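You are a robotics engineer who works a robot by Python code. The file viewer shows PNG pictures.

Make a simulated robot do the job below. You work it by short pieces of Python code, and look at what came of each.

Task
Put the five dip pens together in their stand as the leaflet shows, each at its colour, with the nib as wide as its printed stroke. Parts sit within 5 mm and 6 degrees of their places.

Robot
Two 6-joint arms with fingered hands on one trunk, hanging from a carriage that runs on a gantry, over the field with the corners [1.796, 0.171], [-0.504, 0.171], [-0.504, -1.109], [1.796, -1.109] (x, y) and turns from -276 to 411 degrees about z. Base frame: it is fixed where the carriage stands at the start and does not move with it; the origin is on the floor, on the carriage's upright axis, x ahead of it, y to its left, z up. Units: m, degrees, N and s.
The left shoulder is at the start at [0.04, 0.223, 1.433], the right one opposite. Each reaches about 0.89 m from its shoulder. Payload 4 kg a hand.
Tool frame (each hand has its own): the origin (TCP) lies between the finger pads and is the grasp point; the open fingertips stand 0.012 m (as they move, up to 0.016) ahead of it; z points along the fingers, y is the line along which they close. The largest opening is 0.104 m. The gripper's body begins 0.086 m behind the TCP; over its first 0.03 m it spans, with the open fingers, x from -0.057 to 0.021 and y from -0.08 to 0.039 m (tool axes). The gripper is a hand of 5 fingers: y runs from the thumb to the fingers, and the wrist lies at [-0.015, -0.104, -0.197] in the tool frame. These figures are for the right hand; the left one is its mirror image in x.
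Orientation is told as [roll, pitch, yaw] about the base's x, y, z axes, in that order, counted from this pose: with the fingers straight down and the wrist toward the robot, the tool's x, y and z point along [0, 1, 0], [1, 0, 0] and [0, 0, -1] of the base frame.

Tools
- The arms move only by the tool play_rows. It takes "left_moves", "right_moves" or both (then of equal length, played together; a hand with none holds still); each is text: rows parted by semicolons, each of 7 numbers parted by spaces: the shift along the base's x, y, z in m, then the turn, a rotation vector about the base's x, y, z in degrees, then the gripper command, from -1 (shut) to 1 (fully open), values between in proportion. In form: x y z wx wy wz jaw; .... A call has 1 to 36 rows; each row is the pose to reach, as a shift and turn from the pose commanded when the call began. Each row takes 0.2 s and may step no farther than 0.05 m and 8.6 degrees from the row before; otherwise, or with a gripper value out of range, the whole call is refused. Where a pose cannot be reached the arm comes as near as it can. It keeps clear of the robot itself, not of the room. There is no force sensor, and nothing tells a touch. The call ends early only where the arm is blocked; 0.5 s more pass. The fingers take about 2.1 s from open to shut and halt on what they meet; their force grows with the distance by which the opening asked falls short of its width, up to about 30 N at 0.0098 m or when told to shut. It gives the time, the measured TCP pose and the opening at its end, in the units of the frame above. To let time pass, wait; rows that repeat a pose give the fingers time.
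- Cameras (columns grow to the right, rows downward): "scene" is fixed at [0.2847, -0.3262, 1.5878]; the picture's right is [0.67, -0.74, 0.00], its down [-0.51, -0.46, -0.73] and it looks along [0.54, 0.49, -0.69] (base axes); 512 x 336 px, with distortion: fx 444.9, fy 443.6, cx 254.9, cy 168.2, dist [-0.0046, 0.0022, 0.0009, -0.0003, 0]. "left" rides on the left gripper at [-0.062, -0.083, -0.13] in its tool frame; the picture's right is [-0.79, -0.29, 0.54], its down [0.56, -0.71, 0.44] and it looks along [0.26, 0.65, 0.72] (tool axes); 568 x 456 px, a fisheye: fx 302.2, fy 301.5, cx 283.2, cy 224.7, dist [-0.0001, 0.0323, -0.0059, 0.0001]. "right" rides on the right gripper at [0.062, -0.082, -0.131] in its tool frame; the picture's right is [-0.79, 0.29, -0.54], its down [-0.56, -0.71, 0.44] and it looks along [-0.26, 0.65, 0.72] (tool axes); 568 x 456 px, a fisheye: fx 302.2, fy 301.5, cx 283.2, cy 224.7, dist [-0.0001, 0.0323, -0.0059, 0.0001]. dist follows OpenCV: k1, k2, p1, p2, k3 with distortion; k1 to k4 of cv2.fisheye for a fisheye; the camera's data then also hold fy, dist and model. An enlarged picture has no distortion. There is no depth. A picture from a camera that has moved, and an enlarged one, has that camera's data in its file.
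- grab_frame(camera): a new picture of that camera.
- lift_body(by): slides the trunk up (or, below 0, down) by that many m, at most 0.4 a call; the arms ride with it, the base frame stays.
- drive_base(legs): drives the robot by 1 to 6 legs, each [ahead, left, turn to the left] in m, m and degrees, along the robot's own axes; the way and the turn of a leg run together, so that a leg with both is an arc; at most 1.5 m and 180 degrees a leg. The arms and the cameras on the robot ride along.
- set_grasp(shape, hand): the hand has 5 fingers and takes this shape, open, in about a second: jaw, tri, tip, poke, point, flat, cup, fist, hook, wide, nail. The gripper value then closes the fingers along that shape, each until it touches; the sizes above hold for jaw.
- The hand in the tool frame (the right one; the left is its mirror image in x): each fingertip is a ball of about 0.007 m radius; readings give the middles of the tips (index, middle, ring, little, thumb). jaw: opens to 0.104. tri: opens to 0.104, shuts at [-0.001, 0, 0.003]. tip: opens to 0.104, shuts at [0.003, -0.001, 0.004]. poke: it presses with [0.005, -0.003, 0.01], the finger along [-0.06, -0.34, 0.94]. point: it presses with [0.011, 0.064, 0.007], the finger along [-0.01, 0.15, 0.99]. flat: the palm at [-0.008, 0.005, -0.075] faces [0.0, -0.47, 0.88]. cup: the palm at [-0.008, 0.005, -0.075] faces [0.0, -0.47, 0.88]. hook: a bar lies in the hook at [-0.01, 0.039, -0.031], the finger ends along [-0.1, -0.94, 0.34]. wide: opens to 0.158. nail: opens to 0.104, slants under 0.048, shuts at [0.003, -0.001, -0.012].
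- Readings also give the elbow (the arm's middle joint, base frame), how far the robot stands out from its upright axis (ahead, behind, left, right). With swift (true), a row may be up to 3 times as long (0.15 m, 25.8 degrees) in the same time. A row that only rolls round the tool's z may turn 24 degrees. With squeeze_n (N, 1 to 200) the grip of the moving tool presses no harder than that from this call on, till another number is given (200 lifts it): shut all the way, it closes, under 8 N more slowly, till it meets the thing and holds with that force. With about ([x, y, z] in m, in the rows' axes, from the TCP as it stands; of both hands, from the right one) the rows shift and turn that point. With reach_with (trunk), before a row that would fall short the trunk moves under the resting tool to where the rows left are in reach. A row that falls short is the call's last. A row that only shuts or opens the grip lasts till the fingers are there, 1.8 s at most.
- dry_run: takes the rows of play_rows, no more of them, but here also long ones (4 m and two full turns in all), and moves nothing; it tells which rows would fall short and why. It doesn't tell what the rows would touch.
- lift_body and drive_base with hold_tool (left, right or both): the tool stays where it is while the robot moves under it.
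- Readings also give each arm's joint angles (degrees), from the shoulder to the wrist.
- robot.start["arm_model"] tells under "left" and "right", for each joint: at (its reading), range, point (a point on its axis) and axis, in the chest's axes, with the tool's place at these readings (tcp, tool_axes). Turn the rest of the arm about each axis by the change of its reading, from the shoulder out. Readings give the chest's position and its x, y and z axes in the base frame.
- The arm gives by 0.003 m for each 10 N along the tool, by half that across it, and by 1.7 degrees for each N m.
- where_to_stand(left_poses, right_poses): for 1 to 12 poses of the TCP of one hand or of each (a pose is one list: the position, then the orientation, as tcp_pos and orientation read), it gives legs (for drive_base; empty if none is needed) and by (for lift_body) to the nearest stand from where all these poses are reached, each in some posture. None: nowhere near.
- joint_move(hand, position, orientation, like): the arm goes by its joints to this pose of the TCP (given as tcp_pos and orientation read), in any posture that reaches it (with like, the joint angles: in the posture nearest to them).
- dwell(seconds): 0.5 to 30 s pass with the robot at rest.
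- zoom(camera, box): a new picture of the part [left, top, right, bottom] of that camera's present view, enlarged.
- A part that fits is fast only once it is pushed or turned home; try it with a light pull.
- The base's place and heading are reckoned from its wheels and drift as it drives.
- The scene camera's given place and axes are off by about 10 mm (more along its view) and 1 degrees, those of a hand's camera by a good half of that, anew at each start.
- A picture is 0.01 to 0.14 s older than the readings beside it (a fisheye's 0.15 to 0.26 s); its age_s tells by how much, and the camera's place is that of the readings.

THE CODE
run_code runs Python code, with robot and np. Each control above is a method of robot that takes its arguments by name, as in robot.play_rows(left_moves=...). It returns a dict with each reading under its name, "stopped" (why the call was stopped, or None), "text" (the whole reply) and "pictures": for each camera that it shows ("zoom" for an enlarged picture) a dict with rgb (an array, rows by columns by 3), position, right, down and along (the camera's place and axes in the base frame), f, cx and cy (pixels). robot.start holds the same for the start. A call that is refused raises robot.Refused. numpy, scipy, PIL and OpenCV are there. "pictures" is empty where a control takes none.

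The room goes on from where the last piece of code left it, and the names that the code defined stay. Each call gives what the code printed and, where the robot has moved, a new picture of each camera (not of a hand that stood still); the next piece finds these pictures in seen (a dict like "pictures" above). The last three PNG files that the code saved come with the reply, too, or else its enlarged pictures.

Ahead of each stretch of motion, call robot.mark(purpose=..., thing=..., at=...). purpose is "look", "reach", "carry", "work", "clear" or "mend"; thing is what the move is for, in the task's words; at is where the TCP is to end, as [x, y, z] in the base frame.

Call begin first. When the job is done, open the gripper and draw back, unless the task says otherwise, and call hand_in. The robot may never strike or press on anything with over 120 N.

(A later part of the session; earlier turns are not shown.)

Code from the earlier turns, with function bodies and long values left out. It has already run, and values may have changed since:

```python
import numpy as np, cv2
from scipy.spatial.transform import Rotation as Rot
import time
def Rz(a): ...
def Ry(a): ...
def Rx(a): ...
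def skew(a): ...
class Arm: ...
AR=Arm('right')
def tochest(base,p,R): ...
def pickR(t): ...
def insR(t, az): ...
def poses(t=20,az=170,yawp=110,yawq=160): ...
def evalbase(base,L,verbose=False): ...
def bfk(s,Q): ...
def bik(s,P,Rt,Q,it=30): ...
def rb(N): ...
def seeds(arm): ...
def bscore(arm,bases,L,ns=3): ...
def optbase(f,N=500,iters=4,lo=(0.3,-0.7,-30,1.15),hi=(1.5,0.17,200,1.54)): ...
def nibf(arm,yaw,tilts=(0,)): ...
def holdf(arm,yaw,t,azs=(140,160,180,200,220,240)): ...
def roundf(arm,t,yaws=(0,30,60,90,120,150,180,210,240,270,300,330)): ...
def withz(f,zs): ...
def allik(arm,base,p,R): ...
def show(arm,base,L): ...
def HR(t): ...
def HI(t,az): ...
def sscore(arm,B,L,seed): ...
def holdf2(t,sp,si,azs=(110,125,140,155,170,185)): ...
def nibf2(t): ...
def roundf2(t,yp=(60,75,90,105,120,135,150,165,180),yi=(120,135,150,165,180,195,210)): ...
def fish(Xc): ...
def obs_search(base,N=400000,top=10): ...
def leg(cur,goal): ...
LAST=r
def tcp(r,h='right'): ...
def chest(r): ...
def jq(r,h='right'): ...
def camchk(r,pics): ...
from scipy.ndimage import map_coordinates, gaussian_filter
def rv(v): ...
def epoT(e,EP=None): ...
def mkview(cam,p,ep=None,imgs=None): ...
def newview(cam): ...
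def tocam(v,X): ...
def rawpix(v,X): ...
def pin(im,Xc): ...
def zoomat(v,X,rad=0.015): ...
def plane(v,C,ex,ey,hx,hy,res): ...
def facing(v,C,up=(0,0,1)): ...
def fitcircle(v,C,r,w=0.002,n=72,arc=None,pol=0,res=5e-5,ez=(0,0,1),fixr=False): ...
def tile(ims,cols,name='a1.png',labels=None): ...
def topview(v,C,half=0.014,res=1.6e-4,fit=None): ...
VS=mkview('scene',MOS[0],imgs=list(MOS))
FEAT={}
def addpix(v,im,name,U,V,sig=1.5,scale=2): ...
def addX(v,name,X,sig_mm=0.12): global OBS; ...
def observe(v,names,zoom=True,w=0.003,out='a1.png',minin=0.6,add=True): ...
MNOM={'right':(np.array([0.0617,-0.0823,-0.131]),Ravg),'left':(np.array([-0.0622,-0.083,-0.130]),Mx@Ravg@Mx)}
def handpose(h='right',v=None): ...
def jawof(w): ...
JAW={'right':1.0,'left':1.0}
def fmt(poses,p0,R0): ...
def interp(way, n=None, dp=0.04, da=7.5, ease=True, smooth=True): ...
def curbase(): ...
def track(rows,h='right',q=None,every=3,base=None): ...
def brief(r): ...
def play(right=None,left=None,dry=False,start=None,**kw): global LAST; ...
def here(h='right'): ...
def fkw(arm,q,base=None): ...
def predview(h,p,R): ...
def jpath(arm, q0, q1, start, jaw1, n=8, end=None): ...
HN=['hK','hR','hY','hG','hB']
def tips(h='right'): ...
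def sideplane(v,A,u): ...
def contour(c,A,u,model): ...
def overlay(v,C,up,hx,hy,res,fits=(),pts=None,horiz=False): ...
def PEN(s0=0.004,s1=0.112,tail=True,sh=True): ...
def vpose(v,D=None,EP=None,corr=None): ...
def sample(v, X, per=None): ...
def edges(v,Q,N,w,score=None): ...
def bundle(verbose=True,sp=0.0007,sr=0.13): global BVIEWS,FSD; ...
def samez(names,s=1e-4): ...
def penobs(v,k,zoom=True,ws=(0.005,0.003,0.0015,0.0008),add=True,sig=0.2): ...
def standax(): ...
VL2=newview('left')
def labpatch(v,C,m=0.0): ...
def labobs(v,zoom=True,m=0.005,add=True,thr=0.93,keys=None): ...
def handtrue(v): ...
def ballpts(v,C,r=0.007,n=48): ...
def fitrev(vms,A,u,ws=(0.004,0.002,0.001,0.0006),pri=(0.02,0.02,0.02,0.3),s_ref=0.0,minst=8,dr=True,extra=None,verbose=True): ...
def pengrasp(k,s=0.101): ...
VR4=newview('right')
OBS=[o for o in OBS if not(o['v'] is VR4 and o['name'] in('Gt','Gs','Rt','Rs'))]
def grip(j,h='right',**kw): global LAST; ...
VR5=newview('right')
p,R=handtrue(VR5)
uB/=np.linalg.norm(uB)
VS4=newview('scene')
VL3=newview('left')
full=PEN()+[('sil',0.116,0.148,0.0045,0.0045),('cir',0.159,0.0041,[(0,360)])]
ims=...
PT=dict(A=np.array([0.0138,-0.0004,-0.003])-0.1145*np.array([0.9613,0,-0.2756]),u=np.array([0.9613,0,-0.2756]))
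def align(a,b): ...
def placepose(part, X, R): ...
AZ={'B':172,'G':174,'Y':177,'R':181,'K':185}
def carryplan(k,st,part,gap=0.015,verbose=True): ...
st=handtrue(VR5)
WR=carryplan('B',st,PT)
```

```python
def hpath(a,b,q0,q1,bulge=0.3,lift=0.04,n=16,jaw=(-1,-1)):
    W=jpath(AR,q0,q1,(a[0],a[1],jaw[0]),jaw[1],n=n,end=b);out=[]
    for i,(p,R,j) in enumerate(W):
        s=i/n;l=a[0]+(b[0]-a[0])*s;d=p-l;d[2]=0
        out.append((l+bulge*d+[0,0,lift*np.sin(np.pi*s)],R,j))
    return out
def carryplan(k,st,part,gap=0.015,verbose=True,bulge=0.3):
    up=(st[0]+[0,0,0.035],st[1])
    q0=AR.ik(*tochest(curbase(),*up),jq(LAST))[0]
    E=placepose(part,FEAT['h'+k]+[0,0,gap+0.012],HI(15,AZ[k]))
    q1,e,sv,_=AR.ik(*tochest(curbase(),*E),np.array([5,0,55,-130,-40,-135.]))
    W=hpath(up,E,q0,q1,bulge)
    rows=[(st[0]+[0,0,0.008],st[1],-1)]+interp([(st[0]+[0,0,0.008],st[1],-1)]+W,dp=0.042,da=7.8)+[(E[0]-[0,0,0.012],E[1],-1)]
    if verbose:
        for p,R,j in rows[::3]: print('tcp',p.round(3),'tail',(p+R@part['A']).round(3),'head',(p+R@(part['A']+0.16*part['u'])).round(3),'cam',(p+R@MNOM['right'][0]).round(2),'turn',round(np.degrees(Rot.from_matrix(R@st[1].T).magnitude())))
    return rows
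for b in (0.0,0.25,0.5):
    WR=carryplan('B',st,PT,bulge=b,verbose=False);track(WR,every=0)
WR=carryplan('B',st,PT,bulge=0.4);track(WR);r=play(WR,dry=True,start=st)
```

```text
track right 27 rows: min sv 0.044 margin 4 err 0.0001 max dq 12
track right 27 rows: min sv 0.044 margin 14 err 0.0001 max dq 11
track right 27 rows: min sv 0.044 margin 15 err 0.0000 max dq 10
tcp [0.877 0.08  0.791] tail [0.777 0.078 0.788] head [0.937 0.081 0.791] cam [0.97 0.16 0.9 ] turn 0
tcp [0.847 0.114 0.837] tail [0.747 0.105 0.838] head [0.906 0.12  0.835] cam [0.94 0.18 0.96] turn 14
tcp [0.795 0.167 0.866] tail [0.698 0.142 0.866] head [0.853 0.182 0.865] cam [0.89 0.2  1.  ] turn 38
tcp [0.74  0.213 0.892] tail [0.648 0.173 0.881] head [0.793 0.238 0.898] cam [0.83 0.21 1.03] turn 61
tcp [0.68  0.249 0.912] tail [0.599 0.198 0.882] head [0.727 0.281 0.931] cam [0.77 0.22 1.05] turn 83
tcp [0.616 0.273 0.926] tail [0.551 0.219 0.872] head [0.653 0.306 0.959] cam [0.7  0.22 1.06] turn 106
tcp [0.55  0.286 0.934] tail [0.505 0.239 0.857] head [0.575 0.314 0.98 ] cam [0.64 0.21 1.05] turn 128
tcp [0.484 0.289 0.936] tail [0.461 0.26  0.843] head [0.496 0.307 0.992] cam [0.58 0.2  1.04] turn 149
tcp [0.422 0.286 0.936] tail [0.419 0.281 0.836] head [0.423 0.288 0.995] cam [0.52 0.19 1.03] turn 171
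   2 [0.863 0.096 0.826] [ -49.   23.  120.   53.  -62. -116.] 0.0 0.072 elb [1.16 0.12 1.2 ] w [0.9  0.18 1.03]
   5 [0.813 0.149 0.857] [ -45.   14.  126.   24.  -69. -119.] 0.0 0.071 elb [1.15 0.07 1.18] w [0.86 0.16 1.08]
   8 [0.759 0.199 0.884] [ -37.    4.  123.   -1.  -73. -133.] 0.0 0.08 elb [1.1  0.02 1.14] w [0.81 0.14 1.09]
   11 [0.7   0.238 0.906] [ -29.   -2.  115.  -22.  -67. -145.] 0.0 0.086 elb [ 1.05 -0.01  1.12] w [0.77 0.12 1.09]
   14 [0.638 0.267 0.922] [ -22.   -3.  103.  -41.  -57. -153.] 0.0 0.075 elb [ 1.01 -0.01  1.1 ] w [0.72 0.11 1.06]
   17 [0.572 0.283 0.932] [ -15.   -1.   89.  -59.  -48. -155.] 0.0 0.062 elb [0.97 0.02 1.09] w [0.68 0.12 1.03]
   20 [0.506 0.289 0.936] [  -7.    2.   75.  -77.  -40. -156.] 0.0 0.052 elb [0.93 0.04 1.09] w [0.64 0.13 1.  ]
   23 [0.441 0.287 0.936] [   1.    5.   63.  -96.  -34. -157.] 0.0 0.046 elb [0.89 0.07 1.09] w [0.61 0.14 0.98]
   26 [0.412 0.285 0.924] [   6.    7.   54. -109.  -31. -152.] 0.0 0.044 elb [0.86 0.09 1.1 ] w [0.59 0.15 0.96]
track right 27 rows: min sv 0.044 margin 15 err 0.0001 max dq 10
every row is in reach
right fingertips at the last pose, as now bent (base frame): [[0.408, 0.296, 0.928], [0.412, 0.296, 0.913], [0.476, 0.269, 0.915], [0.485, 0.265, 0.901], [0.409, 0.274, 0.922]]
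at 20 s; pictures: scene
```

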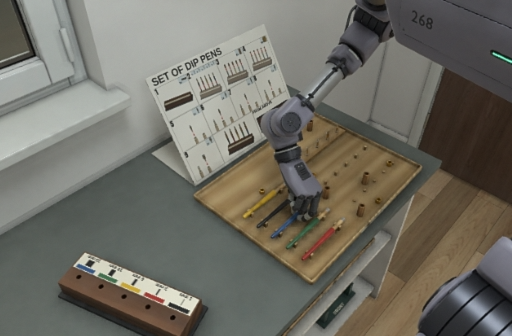

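```python
robot.mark(purpose='carry',thing='blue pen holder',at=[0.412,0.285,0.87])
r=play([(st[0]+[0,0,0.008],st[1],-1),(st[0]+[0,0,0.025],st[1],-1),(st[0]+[-0.004,0.004,0.04],st[1],-1)],start=st)
def settle():
    a=None
    for i in range(8):
        b=newview('right')
        if a is not None and np.abs(a['pos']-b['pos']).max()<0.5e-4 and np.abs(a['R']-b['R']).max()<1.5e-4: return b
        a=b;time.sleep(0.25)
    return b
def views3(C,rad=0.05,cams=('scene','left','right')):
    settle();out={}
    for c in cams:
        v=newview(c);out[c]=v
        for X in np.atleast_2d(C): zoomat(v,X,rad)
    return out
V=views3([st[0]+[0,0,0.04]+st[1]@(PT['A']+PT['u']*s) for s in (0.02,0.07,0.135)],0.03)
V['left']['corr']=VL2['corr'].copy()
print(observe(V['right'],['G3','G5','F5','G4'],out=None).keys());bundle(0)
p,R=handtrue(V['right'])
NECK=[('sil',0.118,0.147,0.0045,0.0045)]
f=fitrev([(V['scene'],PEN(0.004,0.08,sh=False)),(V['left'],PEN(0.004,0.08,sh=False)),(V['right'],NECK+[('cir',0.114,0.0068,[(-45,45)])])],p+R@PT['A'],R@PT['u'],s_ref=0.08)
tile([overlay(V[c],f['A']+f['u']*0.08,f['u'],0.09,0.014,2e-4,[f],horiz=True) for c in V],1)
print('in tool',(f['A']-p)@R,f['u']@R,tips()[[0,1,4]])
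```

```text
t 20.9 stopped None tcp [0.8729, 0.0843, 0.8244] [-15.0, 0.2, -89.0] w 0.007 q [-49.4, 25.9, 0.0, 117.5, 61.9, -60.7, -116.7] chest z 1.4324
  ! right joints allow a turn about the tool's z of: [240.0, -60.0]
  off target mm [-1.96 -0.22  0.54] deg [ 0.09 -0.1   0.08]
dict_keys(['G3', 'G5', 'F5', 'G4'])
fit A [0.7781 0.088  0.8103] u [ 0.9949 -0.0363  0.094 ] sd mm [0.22 0.08 0.09] deg [0.12 0.07] dr [-0.08  0.05 -0.01] ['s 95/134', 'l 33/134', 'r 16/59']
in tool [-0.0878 -0.0057  0.0363] [ 0.9366  0.0541 -0.3463] [[ 0.0081  0.0105  0.0045]
 [-0.0074  0.0112  0.0045]
 [ 0.0017 -0.0106  0.0021]]
at 21 s; pictures: scene, right, a1.png
```

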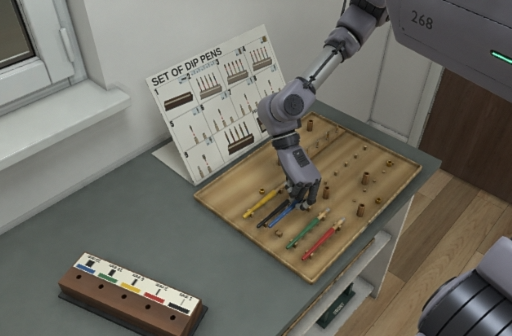

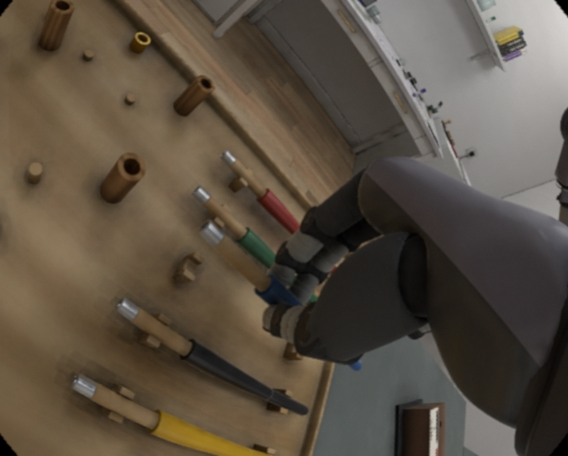

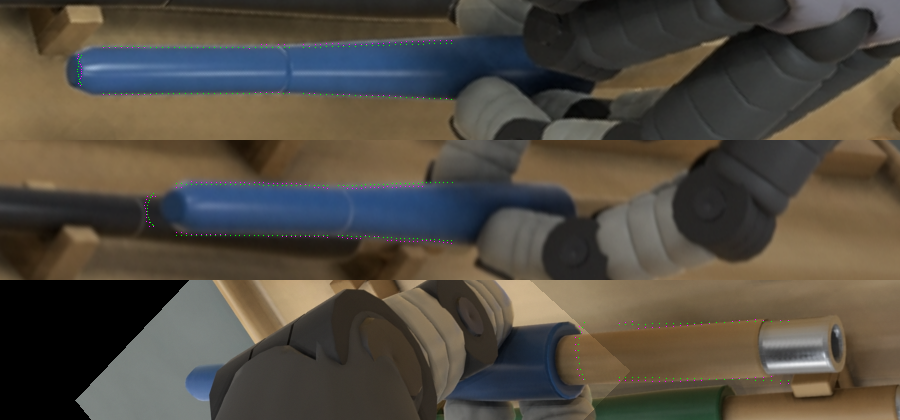

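```python
def carryrest(k,st,part,gap=0.015,bulge=0.4):
    q0=AR.ik(*tochest(curbase(),*st),jq(LAST))[0]
    E=placepose(part,FEAT['h'+k]+[0,0,gap+0.012],HI(15,AZ[k]))
    q1,e,sv,_=AR.ik(*tochest(curbase(),*E),np.array([5,0,55,-130,-40,-135.]))
    return interp(hpath(st,E,q0,q1,bulge),dp=0.042,da=7.8)+[(E[0]-[0,0,0.012],E[1],-1)]
st=handtrue(V['right'])
WR=carryrest('B',st,PT);track(WR,every=0)
r=play(WR,start=st)
```

```text
track right 26 rows: min sv 0.044 margin 15 err 0.0001 max dq 10
t 26.4 stopped None tcp [0.4119, 0.2834, 0.9243] [74.1, -0.1, 81.7] w 0.0065 q [5.6, 7.0, 0.0, 54.1, -109.1, -31.7, -151.9] chest z 1.4324
  ! right joints allow a turn about the tool's z of: [20.0, -50.0]
  off target mm [ 1.11 -0.97 -0.36] deg [ 0.03  0.09 -0.14]
at 26 s; pictures: scene, right
```

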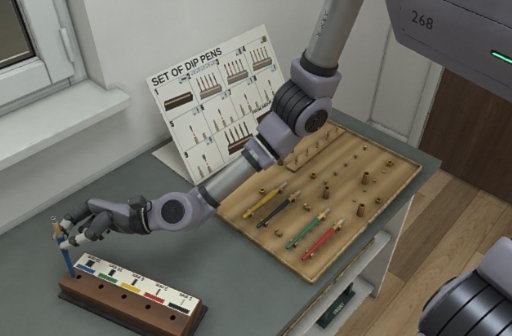

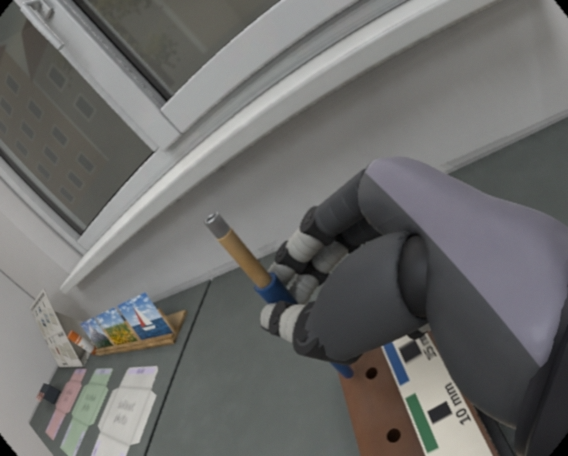

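```python
def register(V,holes_=None,verbose=True,keep=True):
    for c,v in V.items():
        if c=='scene': continue
        if c=='left' and 'lastL' in globals(): v['corr']=lastL['corr'].copy()
        a=observe(v,holes_ if holes_ is not None else HN,out=None,minin=0.8,w=0.004);b=labobs(v)
        if verbose: print(c,list(a),list(b))
    bundle(verbose)
    if 'left' in V: globals()['lastL']=V['left']
COL={'B':(45,90,160),'G':(55,120,75),'R':(175,45,45),'Y':(215,175,35),'K':(38,38,42)}
def colscore(k):
    if k=='K': return None
    c=np.array(COL[k],float);c/=c.sum()
    return lambda col:-np.minimum(np.linalg.norm(col/(col.sum(-1,keepdims=True)+10)-c,axis=-1),0.25)*500
p,R=handpose()
V=views3([p+R@(PT['A']+PT['u']*s) for s in (0.0,0.05,0.10,0.145)],0.03)
register(V)
p,R=handtrue(V['right']);A=p+R@PT['A'];u=R@PT['u']
tile([overlay(V[c],A+u*0.07,u,0.03,0.1,3e-4,pts=contour(vpose(V[c])[0],A,u,full)[0]) for c in V],3)
```

```text
left ['hK', 'hR', 'hY', 'hG', 'hB'] ['lK', 'lR', 'lY', 'lG', 'lB']
right ['hG', 'hB'] ['lG']
scene [ 0.45 -0.43 -0.83] [ 0.8 -2.1 -9. ] sd [0.09 0.1  0.09] [1.8 1.6 1.8]
left [0.02 0.14 0.23] [-7.2 -3.  -2.5] sd [0.09 0.09 0.12] [1.  1.2 1.1]
right [0.68 0.69 0.52] [-0.4 -5.7  0.5] sd [0.11 0.1  0.1 ] [0.7 0.7 0.9]
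epoch 0 [0.  0.3] -0.03
 view 9 right 4 rms 0.06 [ 0.06 -0.09 -0.03] [ 1.2  0.3 -0.3]
 view 10 left 10 rms 0.03 [-0.04  0.07  0.07] [-0.5 -0.2 -0.3]
 view 11 right 3 rms 0.06 [ 0.04  0.05 -0.02] [ 0.  -0.1  0.6]
worst [('G1', 1, 2.23), ('Gs', 2, 0.29), ('Gs', 5, 0.21), ('Kt', 1, 1.11), ('Rt', 5, 0.2)]
at 26 s; pictures: a1.png
```

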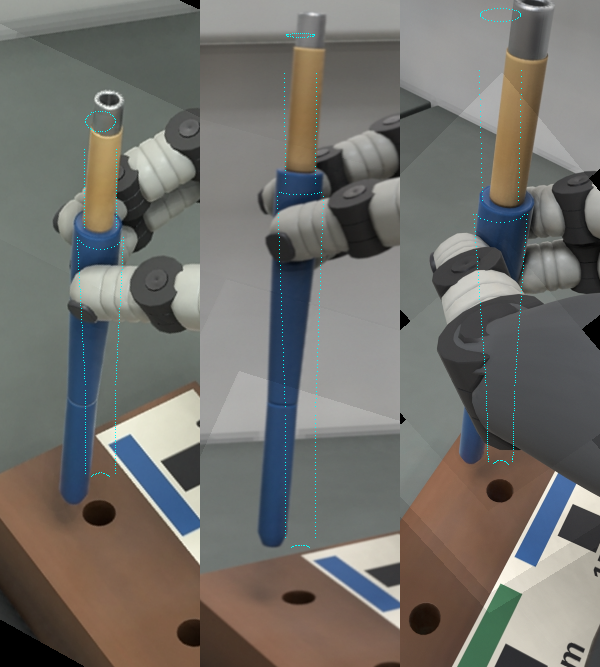

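```python
WOOD=lambda col:-np.minimum(np.linalg.norm(col/(col.sum(-1,keepdims=True)+10)-np.array([0.43,0.34,0.21]),axis=-1),0.15)*700
def PENM(c,A,u,s0=0.004,s1=0.08):
    m=PEN(s0,s1,tail=False,sh=False);m.append(('cir',0.0,0.0032,[(-50,50)] if (c-A)@u>0 else [(130,230)]));return m
def fitpen(V,k,A,u,ws=(0.012,0.006,0.003,0.0015,0.0008,0.0005),show=True,use=('scene','left','right')):
    vms=[]
    for c in use:
        v=V[c];cp=vpose(v)[0]
        if c!='right': vms.append((v,PENM(cp,A,u),colscore(k)))
        else: vms.append((v,PENM(cp,A,u,0.004,0.012),colscore(k)))
        vms.append((v,[('sil',0.121,0.146,0.0045,0.0045)],WOOD))
    f=fitrev(vms,A,u,ws=ws,s_ref=0.08)
    if show: tile([overlay(V[c],f['A']+f['u']*0.07,(0,0,1),0.025,0.1,3e-4,[f]) for c in use],3)
    return f
f=fitpen(V,'B',A,u)
def inhand(f,v):
    p,R=handtrue(v);d=dict(A=(f['A']-p)@R,u=f['u']@R);print('in tool A',d['A'],'u',d['u'],'grip pt',d['A']+0.1005*d['u']);return d
PT1=inhand(f,V['right']);print('tail-hole mm',((f['A']-FEAT['hB'])*1e3).round(2),'lean',np.degrees(np.arccos(f['u'][2])));print(tips()[[0,1,4]],LAST['right_fingertips'])
```

```text
fit A [0.4017 0.2775 0.8297] u [0.0907 0.0694 0.9935] sd mm [0.05 0.08 0.57] deg [0.04 0.08] dr [-0.07  0.   -0.16 -0.05  0.   -0.07] ['s 50/132', 's 33/40', 'l 68/132', 'l 23/40', 'r 6/24', 'r 40/40']
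in tool A [-0.0884 -0.0072  0.0357] u [ 0.9338  0.0823 -0.3482] grip pt [0.0054 0.0011 0.0007]
tail-hole mm [-9.32 -5.66 22.06] lean 6.556984245143778
[[ 0.0066  0.0122  0.0039]
 [-0.0092  0.0109  0.003 ]
 [-0.     -0.0106  0.0024]] [[0.0055, 0.0126, 0.0034], [-0.0111, 0.0097, 0.0034], [-0.0272, -0.0041, -0.0662], [-0.043, -0.0065, -0.0708], [0.0006, -0.0109, 0.0017]]
at 26 s; pictures: scene, a1.png
```

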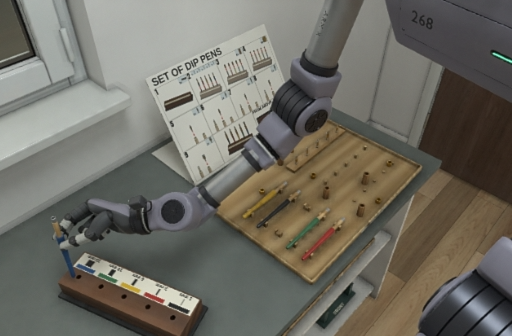

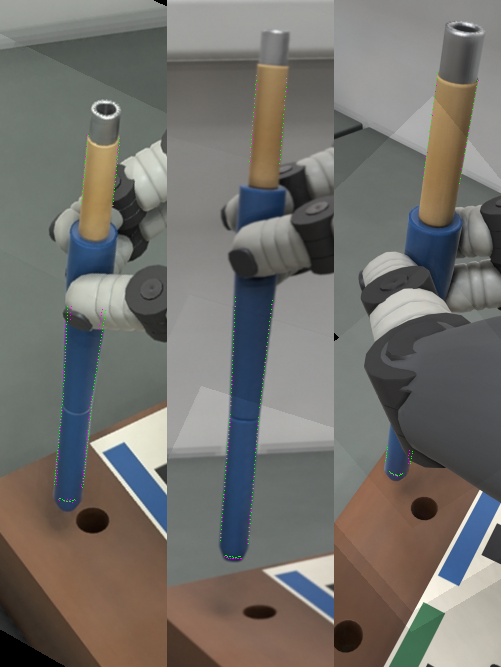

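```python
f2=fitrev([(V['scene'],PEN(0.0,0.07,False,False)+[('sil',0.121,0.144,0.0045,0.0045)]),(V['left'],PEN(0.0,0.08,False,False)+[('sil',0.121,0.144,0.0045,0.0045)]),(V['right'],[('sil',0.121,0.144,0.0045,0.0045),('sil',0.001,0.006,0.0046,0.0046)])],f['A'],f['u'],ws=(0.001,0.0006,0.0005),s_ref=0.08,extra=lambda A_,u_:np.array([(A_-f['A'])@u_/1e-4]))
def axscan(v,A,u,s0,r,arcs,w=0.008,step=1e-4):
    c=vpose(v)[0];Q,N,_=contour(c,A,u,[('cir',s0,r,arcs)]);ts=np.arange(-w,w,step)
    col,ok=sample(v,Q[:,None]+ts[None,:,None]*u,per=1);ok=ok.all(1)
    if ok.sum()<2: return ts,np.zeros(len(ts))
    g=np.linalg.norm(np.gradient(gaussian_filter(col[ok],(0,1.5,0),mode='nearest'),axis=1),axis=2)
    return ts,np.sqrt(g).mean(0)**2
from scipy.signal import find_peaks
for nm,s0,r_,arc in [('tail',0,0.0032,[(-40,40)]),('groove',0.045,0.0046,[(-50,50)]),('shoulder',0.114,0.0068,[(-50,50)]),('neckbase',0.114,0.0045,[(-50,50)]),('woodtop',0.149,0.0045,[(-50,50)]),('topnear',0.159,0.0041,[(-50,50)]),('topfar',0.159,0.0041,[(130,230)]),('socket',0.159,0.0025,[(0,350)])]:
    for c in V:
        ts,g=axscan(V[c],f2['A'],f2['u'],s0,r_,arc);pk=find_peaks(g,height=g.max()*0.35)[0] if g.max()>0 else []
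        print(nm,c,[(round((s0+ts[i])*1e3,1),round(float(g[i]),1)) for i in pk][:6])
top=f2['A']+f2['u']*0.155
for c in V: zoomat(V[c],top,0.01)
tile([overlay(V[c],top,f2['u'],0.008,0.012,6e-5,[f2]) for c in V],3)
```

```text
fit A [0.4018 0.2772 0.8297] u [0.0897 0.0723 0.9933] sd mm [0.03 0.08 0.1 ] deg [0.03 0.09] dr [-0.07 -0.03 -0.03] ['s 66/148', 'l 118/164', 'r 46/46']
tail scene [(np.float64(-3.7), 5.0)]
tail left [(np.float64(-0.6), 13.6)]
tail right [(np.float64(-3.2), 8.4)]
groove scene [(np.float64(40.4), 5.3), (np.float64(41.2), 6.2)]
groove left [(np.float64(43.4), 2.5), (np.float64(44.2), 6.4), (np.float64(44.9), 2.9)]
groove right [(np.float64(37.8), 0.7), (np.float64(47.4), 0.7), (np.float64(48.7), 1.7), (np.float64(49.5), 1.7), (np.float64(50.5), 0.6), (np.float64(51.5), 0.6)]
shoulder scene [(np.float64(110.0), 3.8), (np.float64(110.7), 1.9), (np.float64(111.3), 2.9), (np.float64(113.5), 4.8)]
shoulder left [(np.float64(106.2), 4.7), (np.float64(114.4), 8.5), (np.float64(115.1), 6.2)]
shoulder right [(np.float64(110.2), 5.1), (np.float64(111.0), 3.6), (np.float64(111.4), 3.5), (np.float64(112.3), 6.5), (np.float64(112.9), 7.3)]
neckbase scene [(np.float64(111.3), 8.1)]
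neckbase left [(np.float64(113.4), 4.0), (np.float64(114.1), 10.1), (np.float64(114.8), 8.0)]
neckbase right [(np.float64(108.4), 4.8), (np.float64(110.7), 12.8), (np.float64(111.3), 12.5)]
woodtop scene [(np.float64(146.1), 10.0), (np.float64(147.0), 18.4), (np.float64(156.7), 17.5)]
woodtop left [(np.float64(149.4), 8.0), (np.float64(150.2), 14.5)]
woodtop right [(np.float64(146.1), 9.0), (np.float64(146.7), 23.2), (np.float64(156.3), 19.3), (np.float64(156.7), 11.5)]
topnear scene [(np.float64(156.4), 21.5), (np.float64(157.7), 19.8), (np.float64(161.4), 14.6), (np.float64(161.8), 15.3), (np.float64(162.6), 8.5)]
topnear left [(np.float64(159.5), 13.6), (np.float64(160.1), 6.0)]
topnear right [(np.float64(156.1), 21.4), (np.float64(157.0), 30.7), (np.float64(158.0), 21.5)]
topfar scene [(np.float64(151.3), 14.9), (np.float64(152.1), 9.5), (np.float64(155.4), 24.2), (np.float64(156.4), 18.4)]
topfar left [(np.float64(159.3), 13.1), (np.float64(159.8), 6.5)]
topfar right [(np.float64(153.8), 15.3), (np.float64(154.6), 23.6), (np.float64(155.8), 23.5), (np.float64(156.2), 12.5), (np.float64(156.4), 11.5)]
socket scene [(np.float64(154.9), 9.9), (np.float64(156.6), 15.1), (np.float64(157.3), 7.8), (np.float64(157.5), 7.6), (np.float64(157.9), 8.0), (np.float64(158.1), 7.9)]
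socket left [(np.float64(159.4), 13.0), (np.float64(160.0), 5.7)]
socket right [(np.float64(155.3), 16.6), (np.float64(156.3), 30.0), (np.float64(157.1), 11.9)]
at 26 s; pictures: a1.png
```

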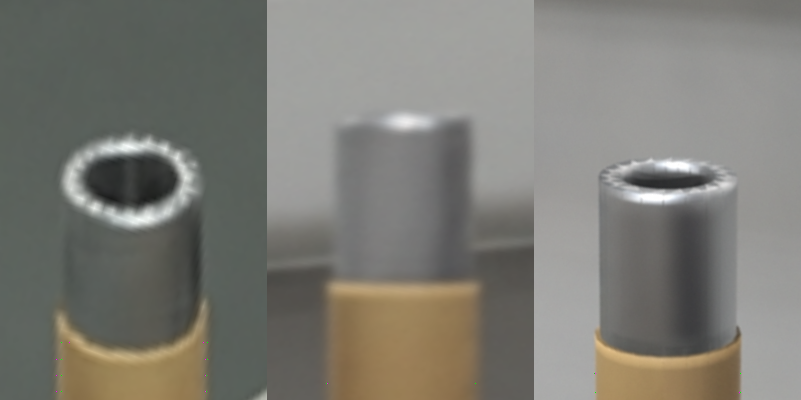

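```python
for c in V:
    g=robot.grab_frame(camera=c);print(c,g['taken'],g['text'],g['pictures'][c]['age_s'],g['pictures'][c]['position'],V[c]['pos'],[ (im['age_s']) for im in V[c]['imgs']][:4])
V2=views3([f2['A']+f2['u']*s for s in (0.0,0.05,0.10,0.145)],0.03)
for c in V2:
    if 'corr' in V[c]: V2[c]['corr']=V[c]['corr']
ims=[]
for c in V:
    for W in (V,V2): ims.append(overlay(W[c],FEAT['hB']+[-0.005,0,0.012],(0,0,1),0.016,0.024,1.6e-4,pts=np.r_[contour(vpose(V[c])[0],f2['A'],f2['u'],PEN(0.003,0.02,'near',False))[0],contour(vpose(V[c])[0],FEAT['hB'],np.array([0,0,1.]),[('cir',0,0.0053,[(0,350)])])[0]]))
tile(ims,6)
```

```text
scene  taken 0.137 [ 0.2847 -0.3262  1.5878] [ 0.2847 -0.3262  1.5878] [0.137, 0.137, 0.137, 0.137]
left  taken 0.242 [ 0.3402 -0.2211  1.0502] [ 0.3402 -0.2211  1.0502] [0.242, 0.242, 0.242, 0.242]
right  taken 0.181 [0.5091 0.1862 1.0189] [0.5091 0.1862 1.0189] [0.181, 0.181, 0.181, 0.181]
at 26 s; pictures: a1.png
```

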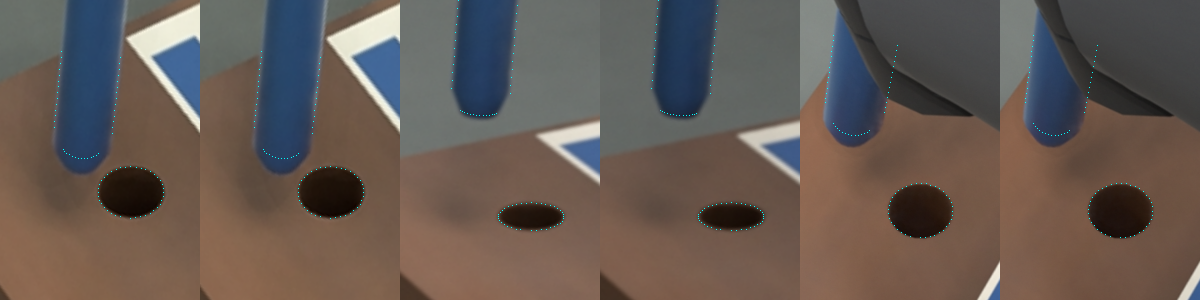

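```python
def soft(rows,start=None):
    # ease into the last pose so that the lagging pictures show the arm at rest
    pv=rows[-2] if len(rows)>1 else start;p,R,j=rows[-1]
    d=p-pv[0];n=np.linalg.norm(d);w=Rot.from_matrix(R@pv[1].T).as_rotvec()
    k=min(0.04,1.2e-4/max(n,1e-9),np.radians(0.05)/max(np.linalg.norm(w),1e-9))
    return rows[:-1]+[(p-d*k,rv(-w*k)@R,j),(p,R,j)]
f2['A']=f2['A']-0.0034*f2['u']
PT1=inhand(f2,V['right'])
st=handtrue(V['right'])
E=placepose(PT1,FEAT['hB']+[0,0,0.005],st[1])
WR=soft(interp([(*st,-1),(*E,-1)],n=3));track(WR,every=0)
r=play(WR,start=st)
p,R=E
V=views3([p+R@(PT1['A']+PT1['u']*s) for s in (0.0,0.05,0.10,0.145)],0.03)
register(V)
def PEN(s0=0.004,s1=0.112,tail=True,sh=True):
    m=[]
    if s0<0.043: m.append(('sil',s0,min(s1,0.043),0.00452,0.00452))
    rr=lambda s:0.00452+(s-0.0445)/0.0698*0.00225
    if s1>0.047: m.append(('sil',max(s0,0.047),s1,rr(max(s0,0.047)),rr(s1)))
    if tail: m.append(('cir',0.0,0.0032,[(-60,60)] if tail=='near' else [(120,240)]))
    if sh: m.append(('cir',0.1143,0.0068,[(-63,63)]))
    return m
NECK=[('sil',0.121,0.146,0.00442,0.00442)];CAP=[('sil',0.1525,0.158,0.00412,0.00412)]
def fitpen(V,k,A,u,show=True,use=('scene','left','right'),ws=(0.008,0.004,0.002),tail=True):
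    vms=[]
    s0=0.004 if tail else 0.046
    for c in use:
        v=V[c];cp=vpose(v)[0]
        if c!='right': vms.append((v,PEN(s0,0.075,False,False),colscore(k)))
        elif tail: vms.append((v,PEN(0.004,0.010,False,False),colscore(k)))
        vms.append((v,NECK,WOOD))
    f=fitrev(vms,A,u,ws=ws,s_ref=0.08,verbose=False,extra=lambda A_,u_:np.array([(A_-A)@u_/1e-4]))
    A,u=f['A'],f['u'];tot=0;each={}
    for c in use:
        g=axscan(V[c],A,u,0.1499,0.00442,[(-50,50)],0.007)[1]
        if tail: g=g+axscan(V[c],A,u,0.0,0.0032,[(-40,40)],0.007)[1]
        each[c]=round(-7+0.1*g.argmax(),1);tot=tot+gaussian_filter(g,3)
    A=A+u*(-0.007+1e-4*tot.argmax())
    vms=[]
    for c in use:
        m=NECK+CAP+[('cir',0.1499,0.00442,[(-54,54)])]
        if c!='right': m=m+PEN(s0,0.075,False,False)
        elif tail: m=m+PEN(0.004,0.010,False,False)
        if tail: m=m+[('cir',0.0,0.0032,[(-45,45)])]
        vms.append((V[c],m))
    f=fitrev(vms,A,u,ws=(0.001,0.0006,0.0005),s_ref=0.08);print('  axial by view',each)
    if show: tile([overlay(V[c],f['A']+f['u']*0.075,(0,0,1),0.02,0.095,3e-4,[f]) for c in use]+[overlay(V[c],f['A'],(0,0,1),0.01,0.03,1.5e-4,[f]) for c in use],6)
    return f
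f=fitpen(V,'B',p+R@PT1['A'],R@PT1['u'])
PT2=inhand(f,V['right']);print('tail-hole mm',((f['A']-FEAT['hB'])*1e3).round(2),'lean',np.degrees(f['u'][:2]).round(2))
```

```text
in tool A [-0.0916 -0.0078  0.0367] u [ 0.9341  0.0851 -0.3468] grip pt [0.0023 0.0007 0.0019]
track right 4 rows: min sv 0.045 margin 14 err 0.0000 max dq 3
t 27.3 stopped None tcp [0.4134, 0.2825, 0.9121] [69.7, -4.5, 82.0] w 0.0064 q [6.7, 6.3, 0.0, 51.5, -109.4, -33.2, -157.6] chest z 1.4324
  ! right joints allow a turn about the tool's z of: [20.0, -50.0]
  off target mm [-1.38 -0.4  -0.22] deg [-0.31  0.17  0.02]
left ['hK', 'hR', 'hY', 'hG', 'hB'] ['lK', 'lR', 'lY', 'lG', 'lB']
right ['hG'] ['lG']
scene [ 0.46 -0.44 -0.83] [ 0.9 -2.  -9.3] sd [0.09 0.1  0.09] [1.8 1.6 1.7]
left [0.03 0.14 0.23] [-7.6 -3.  -2.5] sd [0.08 0.09 0.11] [0.9 1.1 1. ]
right [0.67 0.69 0.53] [-0.4 -5.8  0.3] sd [0.11 0.1  0.1 ] [0.6 0.7 0.8]
epoch 0 [-0.   0.2] -0.02
 view 11 right 3 rms 0.06 [ 0.05  0.05 -0.03] [-0.  -0.   0.6]
 view 12 left 10 rms 0.04 [-0.    0.07  0.03] [-0.4 -0.1 -0.4]
 view 13 right 2 rms 0.06 [-0.02 -0.    0.  ] [ 0.1 -0.2  0.2]
worst [('G1', 1, 2.24), ('Gs', 2, 0.29), ('Gs', 5, 0.21), ('Rt', 5, 0.21), ('Kt', 1, 1.12)]
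fit A [0.4085 0.281  0.814 ] u [0.0188 0.0043 0.9998] sd mm [0.03 0.1  0.1 ] deg [0.03 0.09] dr [-0.01 -0.04 -0.02] ['s 53/182', 'l 146/182', 'r 48/82']
  axial by view {'scene': np.float64(2.1), 'left': np.float64(2.3), 'right': np.float64(0.7)}
in tool A [-0.0899 -0.0088  0.0369] u [ 0.9284  0.0858 -0.3616] grip pt [ 0.0034 -0.0002  0.0006]
tail-hole mm [-2.51 -2.31  6.39] lean [1.08 0.24]
at 27 s; pictures: scene, right, a1.png
```

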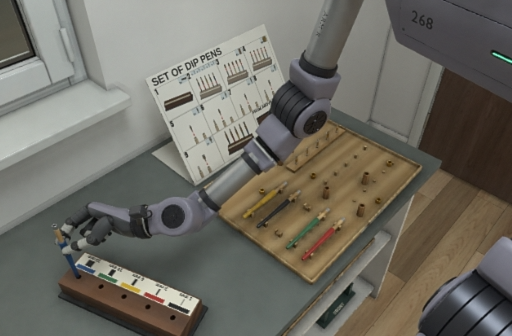

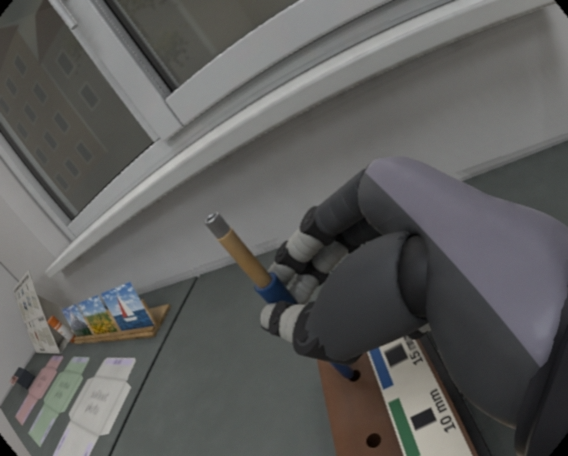

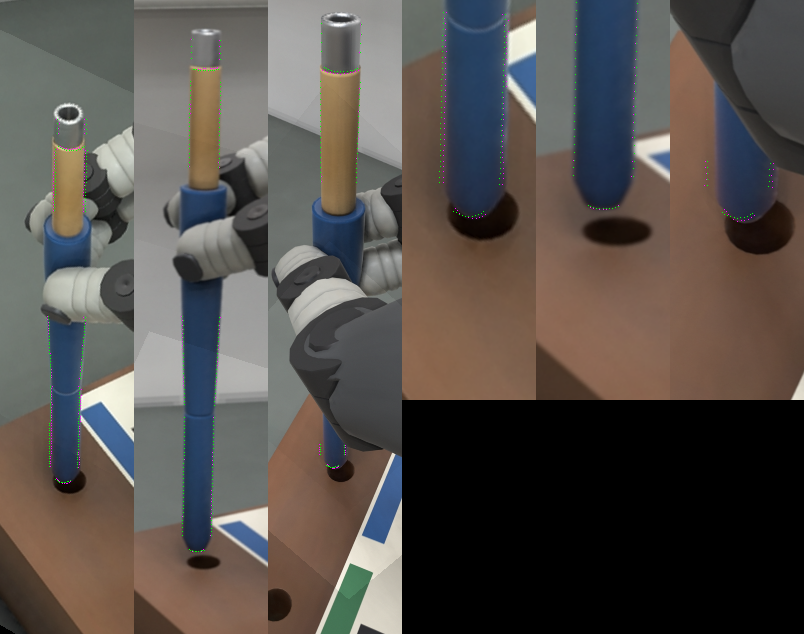

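```python
def dwell(s=0.5):
    global LAST
    LAST=robot.dwell(seconds=s);brief(LAST)
dwell()
V=views3([f['A']+f['u']*s for s in (0.0,0.05,0.10,0.145)],0.03)
register(V,verbose=False)
f=fitpen(V,'B',f['A'],f['u'])
PT2=inhand(f,V['right']);print('tail-hole mm',((f['A']-FEAT['hB'])*1e3).round(2),'lean',np.degrees(f['u'][:2]).round(2))
print('hand off target',((handtrue(V['right'])[0]-E[0])*1e3).round(2),((handpose()[0]-E[0])*1e3).round(2))
```

```text
t 27.8 stopped None tcp [0.4135, 0.2826, 0.9121] [69.7, -4.5, 82.0] w 0.0065 q [6.7, 6.3, 0.0, 51.6, -109.3, -33.1, -157.7] chest z 1.4324
fit A [0.4064 0.2882 0.8123] u [ 0.0366 -0.0539  0.9979] sd mm [0.03 0.08 0.08] deg [0.04 0.06] dr [-0.06 -0.02  0.02] ['s 85/182', 'l 106/182', 'r 66/82']
  axial by view {'scene': np.float64(-1.5), 'left': np.float64(-2.2), 'right': np.float64(-2.0)}
in tool A [-0.0908 -0.0023  0.0406] u [ 0.9218  0.0303 -0.3864] grip pt [0.0018 0.0007 0.0018]
tail-hole mm [-4.64  4.96  4.76] lean [ 2.1  -3.09]
hand off target [-1.18 -0.35 -0.07] [-1.17 -0.38 -0.21]
at 28 s; pictures: scene, a1.png
```

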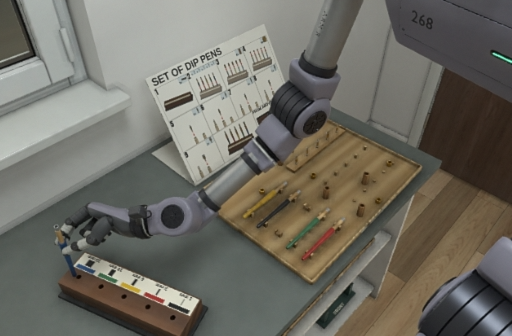

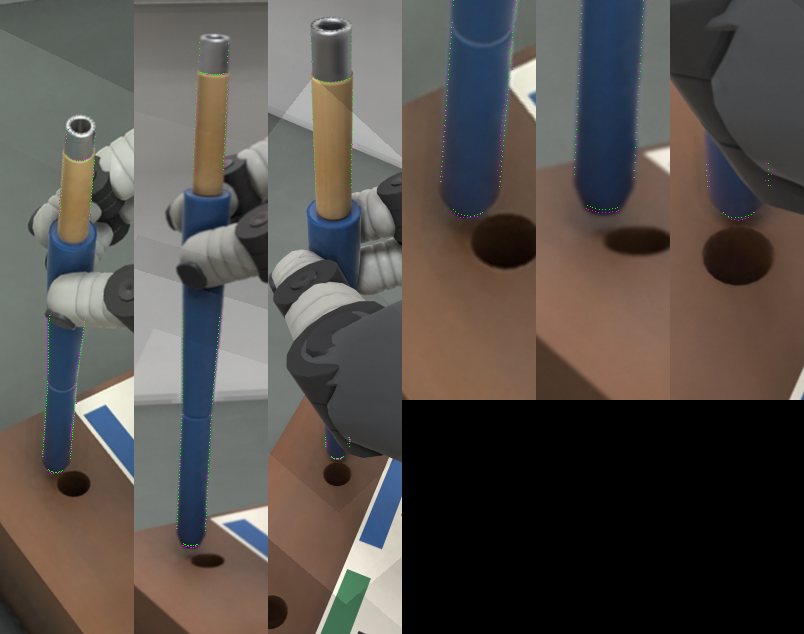

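```python
for i in range(2):
    dwell(0.5);print(np.array(LAST['right_fingertips'])[[0,1,4]].tolist())
    V=views3([f['A']+f['u']*s for s in (0.0,0.05,0.10,0.145)],0.03)
    for c,vv in (('left',lastL),('right',BVIEWS[-1])): V[c]['corr']=vv['corr'].copy()
    f=fitpen(V,'B',f['A'],f['u'])
    PT2=inhand(f,V['right']);print('tail-hole mm',((f['A']-FEAT['hB'])*1e3).round(2),'lean',np.degrees(f['u'][:2]).round(2))
```

```text
t 28.3 stopped None tcp [0.4136, 0.2827, 0.9121] [69.7, -4.5, 82.0] w 0.0065 q [6.7, 6.3, 0.0, 51.6, -109.3, -33.1, -157.7] chest z 1.4324
[[0.006, 0.0112, 0.0027], [-0.0097, 0.0107, 0.0047], [-0.0007, -0.0096, 0.002]]
fit A [0.4063 0.2883 0.8123] u [ 0.0376 -0.0546  0.9978] sd mm [0.03 0.08 0.1 ] deg [0.03 0.06] dr [-0.06 -0.01  0.01] ['s 97/182', 'l 84/182', 'r 68/82']
  axial by view {'scene': np.float64(0.7), 'left': np.float64(-0.2), 'right': np.float64(0.2)}
in tool A [-0.0908 -0.0024  0.0407] u [ 0.9214  0.0299 -0.3876] grip pt [0.0018 0.0006 0.0017]
tail-hole mm [-4.68  5.01  4.73] lean [ 2.16 -3.13]
t 28.8 stopped None tcp [0.4136, 0.2827, 0.9121] [69.7, -4.5, 82.0] w 0.0065 q [6.7, 6.4, 0.0, 51.6, -109.3, -33.1, -157.7] chest z 1.4324
[[0.006, 0.0112, 0.0027], [-0.0097, 0.0107, 0.0047], [-0.0007, -0.0096, 0.002]]
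fit A [0.4063 0.2884 0.8123] u [ 0.0374 -0.0551  0.9978] sd mm [0.03 0.08 0.09] deg [0.03 0.06] dr [-0.06 -0.01  0.01] ['s 94/182', 'l 96/182', 'r 67/82']
  axial by view {'scene': np.float64(0.7), 'left': np.float64(-0.1), 'right': np.float64(0.2)}
in tool A [-0.0909 -0.0023  0.0407] u [ 0.9214  0.0294 -0.3874] grip pt [0.0017 0.0006 0.0017]
tail-hole mm [-4.66  5.09  4.69] lean [ 2.14 -3.16]
at 29 s; pictures: scene, a1.png
```

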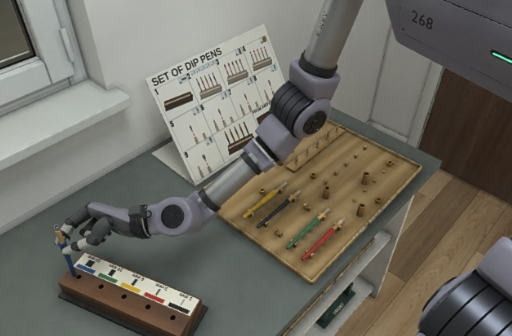

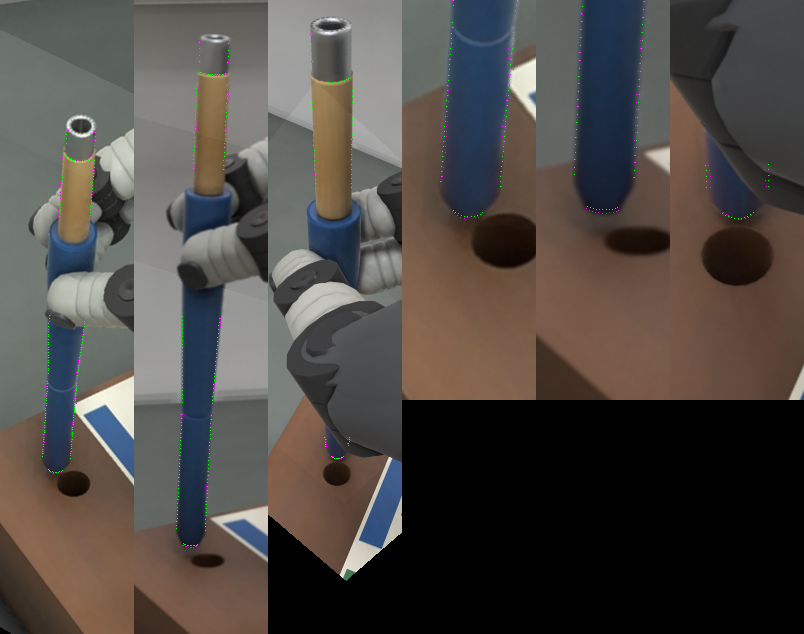

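```python
print([(o['v']['cam'][0],round(o['mm'],2)) for o in OBS if o['name']=='hB'],[(o['name'],round(o['mm'],2)) for o in OBS if o['v'] is VS and o['name'][0] in 'hl'])
def hold(rows,n=2): return rows+[rows[-1]]*n
st=handtrue(V['right'])
E=placepose(PT2,FEAT['hB']+[0,0,0.004],st[1])
WR=hold(interp([(*st,-1),(*E,-1)],n=2))
r=play(WR,start=st)
p,R=E
V=views3([p+R@(PT2['A']+PT2['u']*s) for s in (0.0,0.05,0.10,0.145)],0.03)
register(V,holes_=HN[:4],verbose=False)
f=fitpen(V,'B',p+R@PT2['A'],R@PT2['u'])
PT3=inhand(f,V['right']);print('tail-hole mm',((f['A']-FEAT['hB'])*1e3).round(2),'lean',np.degrees(f['u'][:2]).round(2))
```

```text
[('s', np.float64(0.07)), ('r', np.float64(0.04)), ('l', np.float64(0.08)), ('l', np.float64(0.06)), ('l', np.float64(0.01)), ('l', np.float64(0.03)), ('r', np.float64(0.08)), ('l', np.float64(0.05)), ('l', np.float64(0.04)), ('r', np.float64(0.02))] [('hB', np.float64(0.07)), ('hG', np.float64(0.04)), ('hY', np.float64(0.04)), ('hR', np.float64(0.03)), ('hK', np.float64(0.03)), ('lK', np.float64(0.01)), ('lR', np.float64(0.02)), ('lY', np.float64(0.07)), ('lG', np.float64(0.02)), ('lB', np.float64(0.04))]
t 29.8 stopped None tcp [0.4138, 0.2826, 0.911] [67.1, -1.9, 82.2] w 0.0065 q [5.8, 5.8, 0.0, 54.8, -100.3, -30.7, -166.4] chest z 1.4324
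  ! right joints allow a turn about the tool's z of: [0.0, -50.0]
  off target mm [-0.01 -1.41 -1.2 ] deg [-0.06 -0.12  0.02]
fit A [0.4107 0.2797 0.8118] u [0.0028 0.0292 0.9996] sd mm [0.03 0.09 0.08] deg [0.03 0.08] dr [ 0.02 -0.03  0.02] ['s 86/182', 'l 132/182', 'r 64/82']
  axial by view {'scene': np.float64(0.9), 'left': np.float64(0.3), 'right': np.float64(0.1)}
in tool A [-0.0897 -0.0055  0.0405] u [ 0.9198  0.0596 -0.3877] grip pt [0.0028 0.0005 0.0015]
tail-hole mm [-0.33 -3.44  4.17] lean [0.16 1.67]
at 30 s; pictures: scene, a1.png
```

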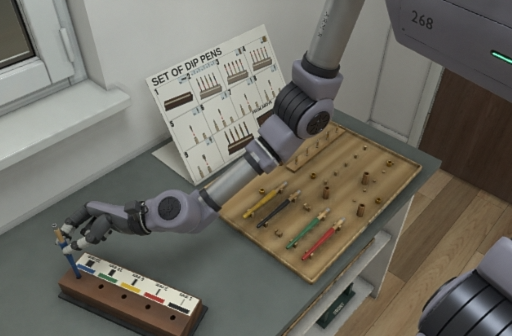

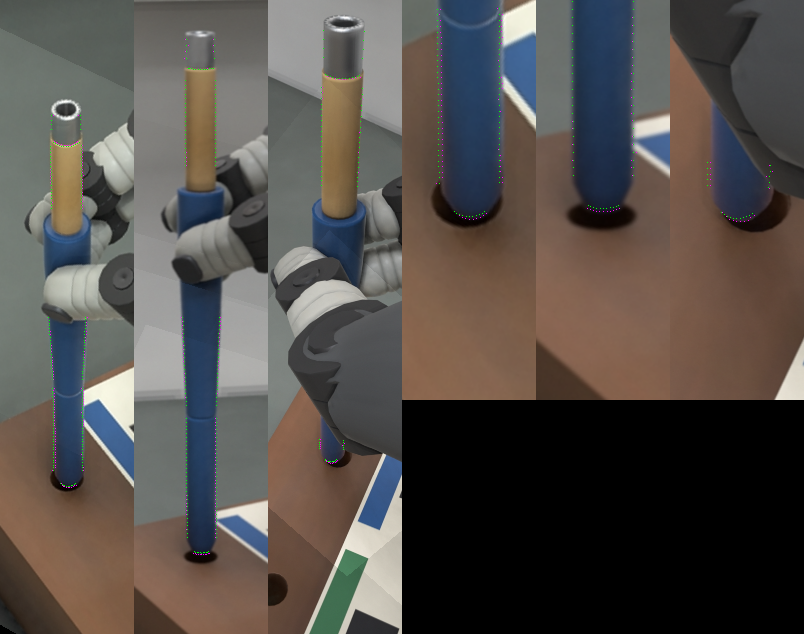

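```python
def nudge(d,R_=None,about=None,n=1,holdn=2,**kw):
    # relative move of the right hand by d (and a turn R_ about the world point 'about')
    st=handpose();R2=np.eye(3) if R_ is None else R_;c=st[0] if about is None else about
    E=(c+R2@(st[0]-c)+np.asarray(d),R2@st[1],JAW['right'])
    return play(hold(interp([(*st,JAW['right']),E],n=n,ease=False),holdn),start=st,**kw)
def measpen(k,A,u,tail=True,hs=None,show=True):
    global V
    V=views3([A+u*s for s in (0.0,0.05,0.10,0.145)],0.03)
    register(V,holes_=hs if hs is not None else [h for h in HN if h not in FILLED and h!='h'+k],verbose=False)
    f=fitpen(V,k,A,u,tail=tail,show=show);f['hand']=inhand(f,V['right'])
    print('tail-hole mm',((f['A']-FEAT['h'+k])*1e3).round(2),'lean',np.degrees(f['u'][:2]).round(2));return f
FILLED=[]
d=FEAT['hB']+[0,0,0.002]-f['A']
nudge(d)
f=measpen('B',f['A']+d,f['u'])
```

```text
t 30.5 stopped None tcp [0.4146, 0.2867, 0.909] [67.1, -1.9, 82.2] w 0.0065 q [6.1, 6.3, 0.0, 53.9, -100.9, -30.5, -165.2] chest z 1.4324
  ! right joints allow a turn about the tool's z of: [10.0, -50.0]
  off target mm [ 1.34  1.89 -0.55] deg [ 0.09 -0.05 -0.05]
fit A [0.4113 0.2837 0.8093] u [0.001  0.0317 0.9995] sd mm [0.03 0.09 0.09] deg [0.03 0.08] dr [-0.02 -0.02  0.02] ['s 99/182', 'l 99/182', 'r 66/82']
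  axial by view {'scene': np.float64(0.6), 'left': np.float64(-0.2), 'right': np.float64(-0.3)}
in tool A [-0.0897 -0.0059  0.0401] u [ 0.921   0.0617 -0.3845] grip pt [0.0028 0.0003 0.0015]
tail-hole mm [0.26 0.67 1.77] lean [0.06 1.81]
at 31 s; pictures: scene, right, a1.png
```

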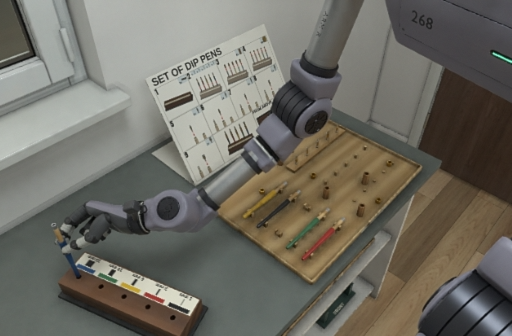

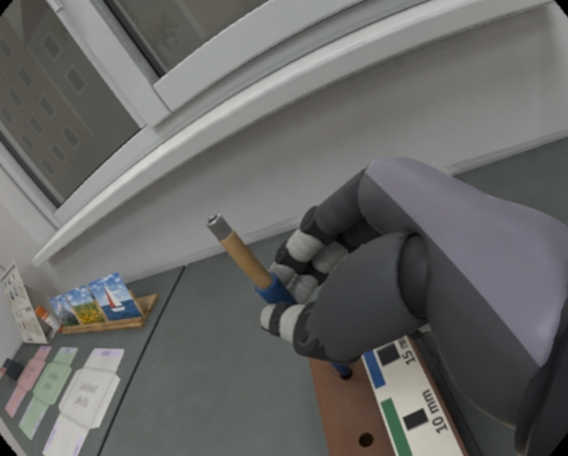

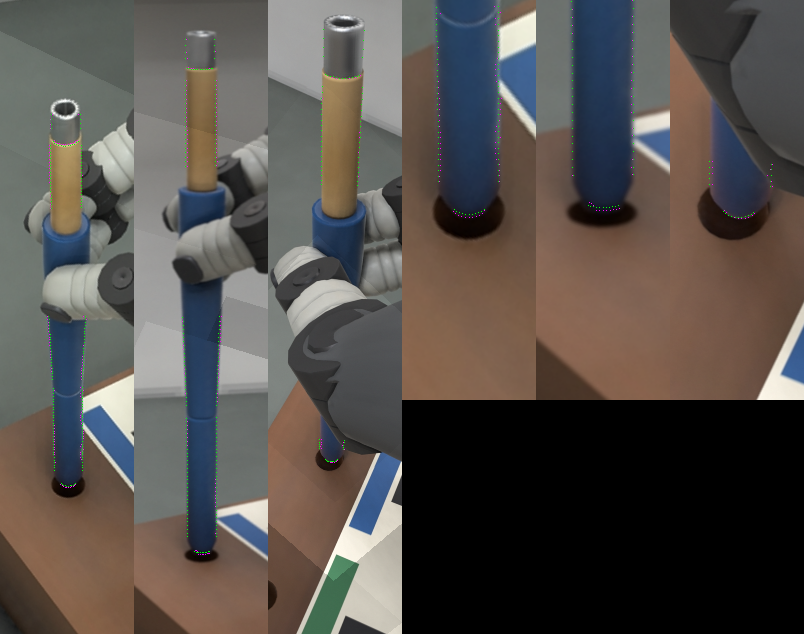

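```python
def insertrows(k,f,depths,st=None):
    st=st or handtrue(V['right']);part=f['hand'];rows=[]
    Rup=placepose(part,FEAT['h'+k],st[1])[1];w=Rot.from_matrix(Rup@st[1].T).as_rotvec()
    for dpt in depths:
        R=rv(w*np.clip((dpt+0.002)/0.016,0,1))@st[1]
        rows.append((FEAT['h'+k]-[0,0,dpt]-R@part['A'],R,-1))
    return rows,st
robot.mark(purpose='work',thing='blue pen holder',at=[0.414,0.284,0.865])
WR,st=insertrows('B',f,[0.001,0.005,0.012,0.021,0.031,0.038])
r=play(hold(WR),start=st)
f=measpen('B',FEAT['hB']-[0,0,0.038],np.array([0,0,1.]),tail=False)
```

```text
t 32.2 stopped None tcp [0.414, 0.2813, 0.8688] [66.8, -3.7, 82.1] w 0.0065 q [10.6, 6.5, 0.0, 40.1, -116.2, -34.1, -149.2] chest z 1.4324
  ! right joints allow a turn about the tool's z of: [30.0, -40.0]
  off target mm [-0.29 -0.24  0.5 ] deg [ 0.12 -0.43 -0.06]
fit A [0.4117 0.2835 0.7706] u [ 0.0006 -0.0113  0.9999] sd mm [0.06 0.31 0.11] deg [0.07 0.31] dr [-0.01  0.03 -0.  ] ['s 72/107', 'l 70/107', 'r 48/61']
  axial by view {'scene': np.float64(1.0), 'left': np.float64(1.0), 'right': np.float64(0.1)}
in tool A [-0.0886 -0.0047  0.0405] u [ 0.9174  0.0527 -0.3944] grip pt [0.0036 0.0006 0.0009]
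tail-hole mm [  0.63   0.37 -37.04] lean [ 0.04 -0.65]
at 32 s; pictures: scene, right, a1.png
```

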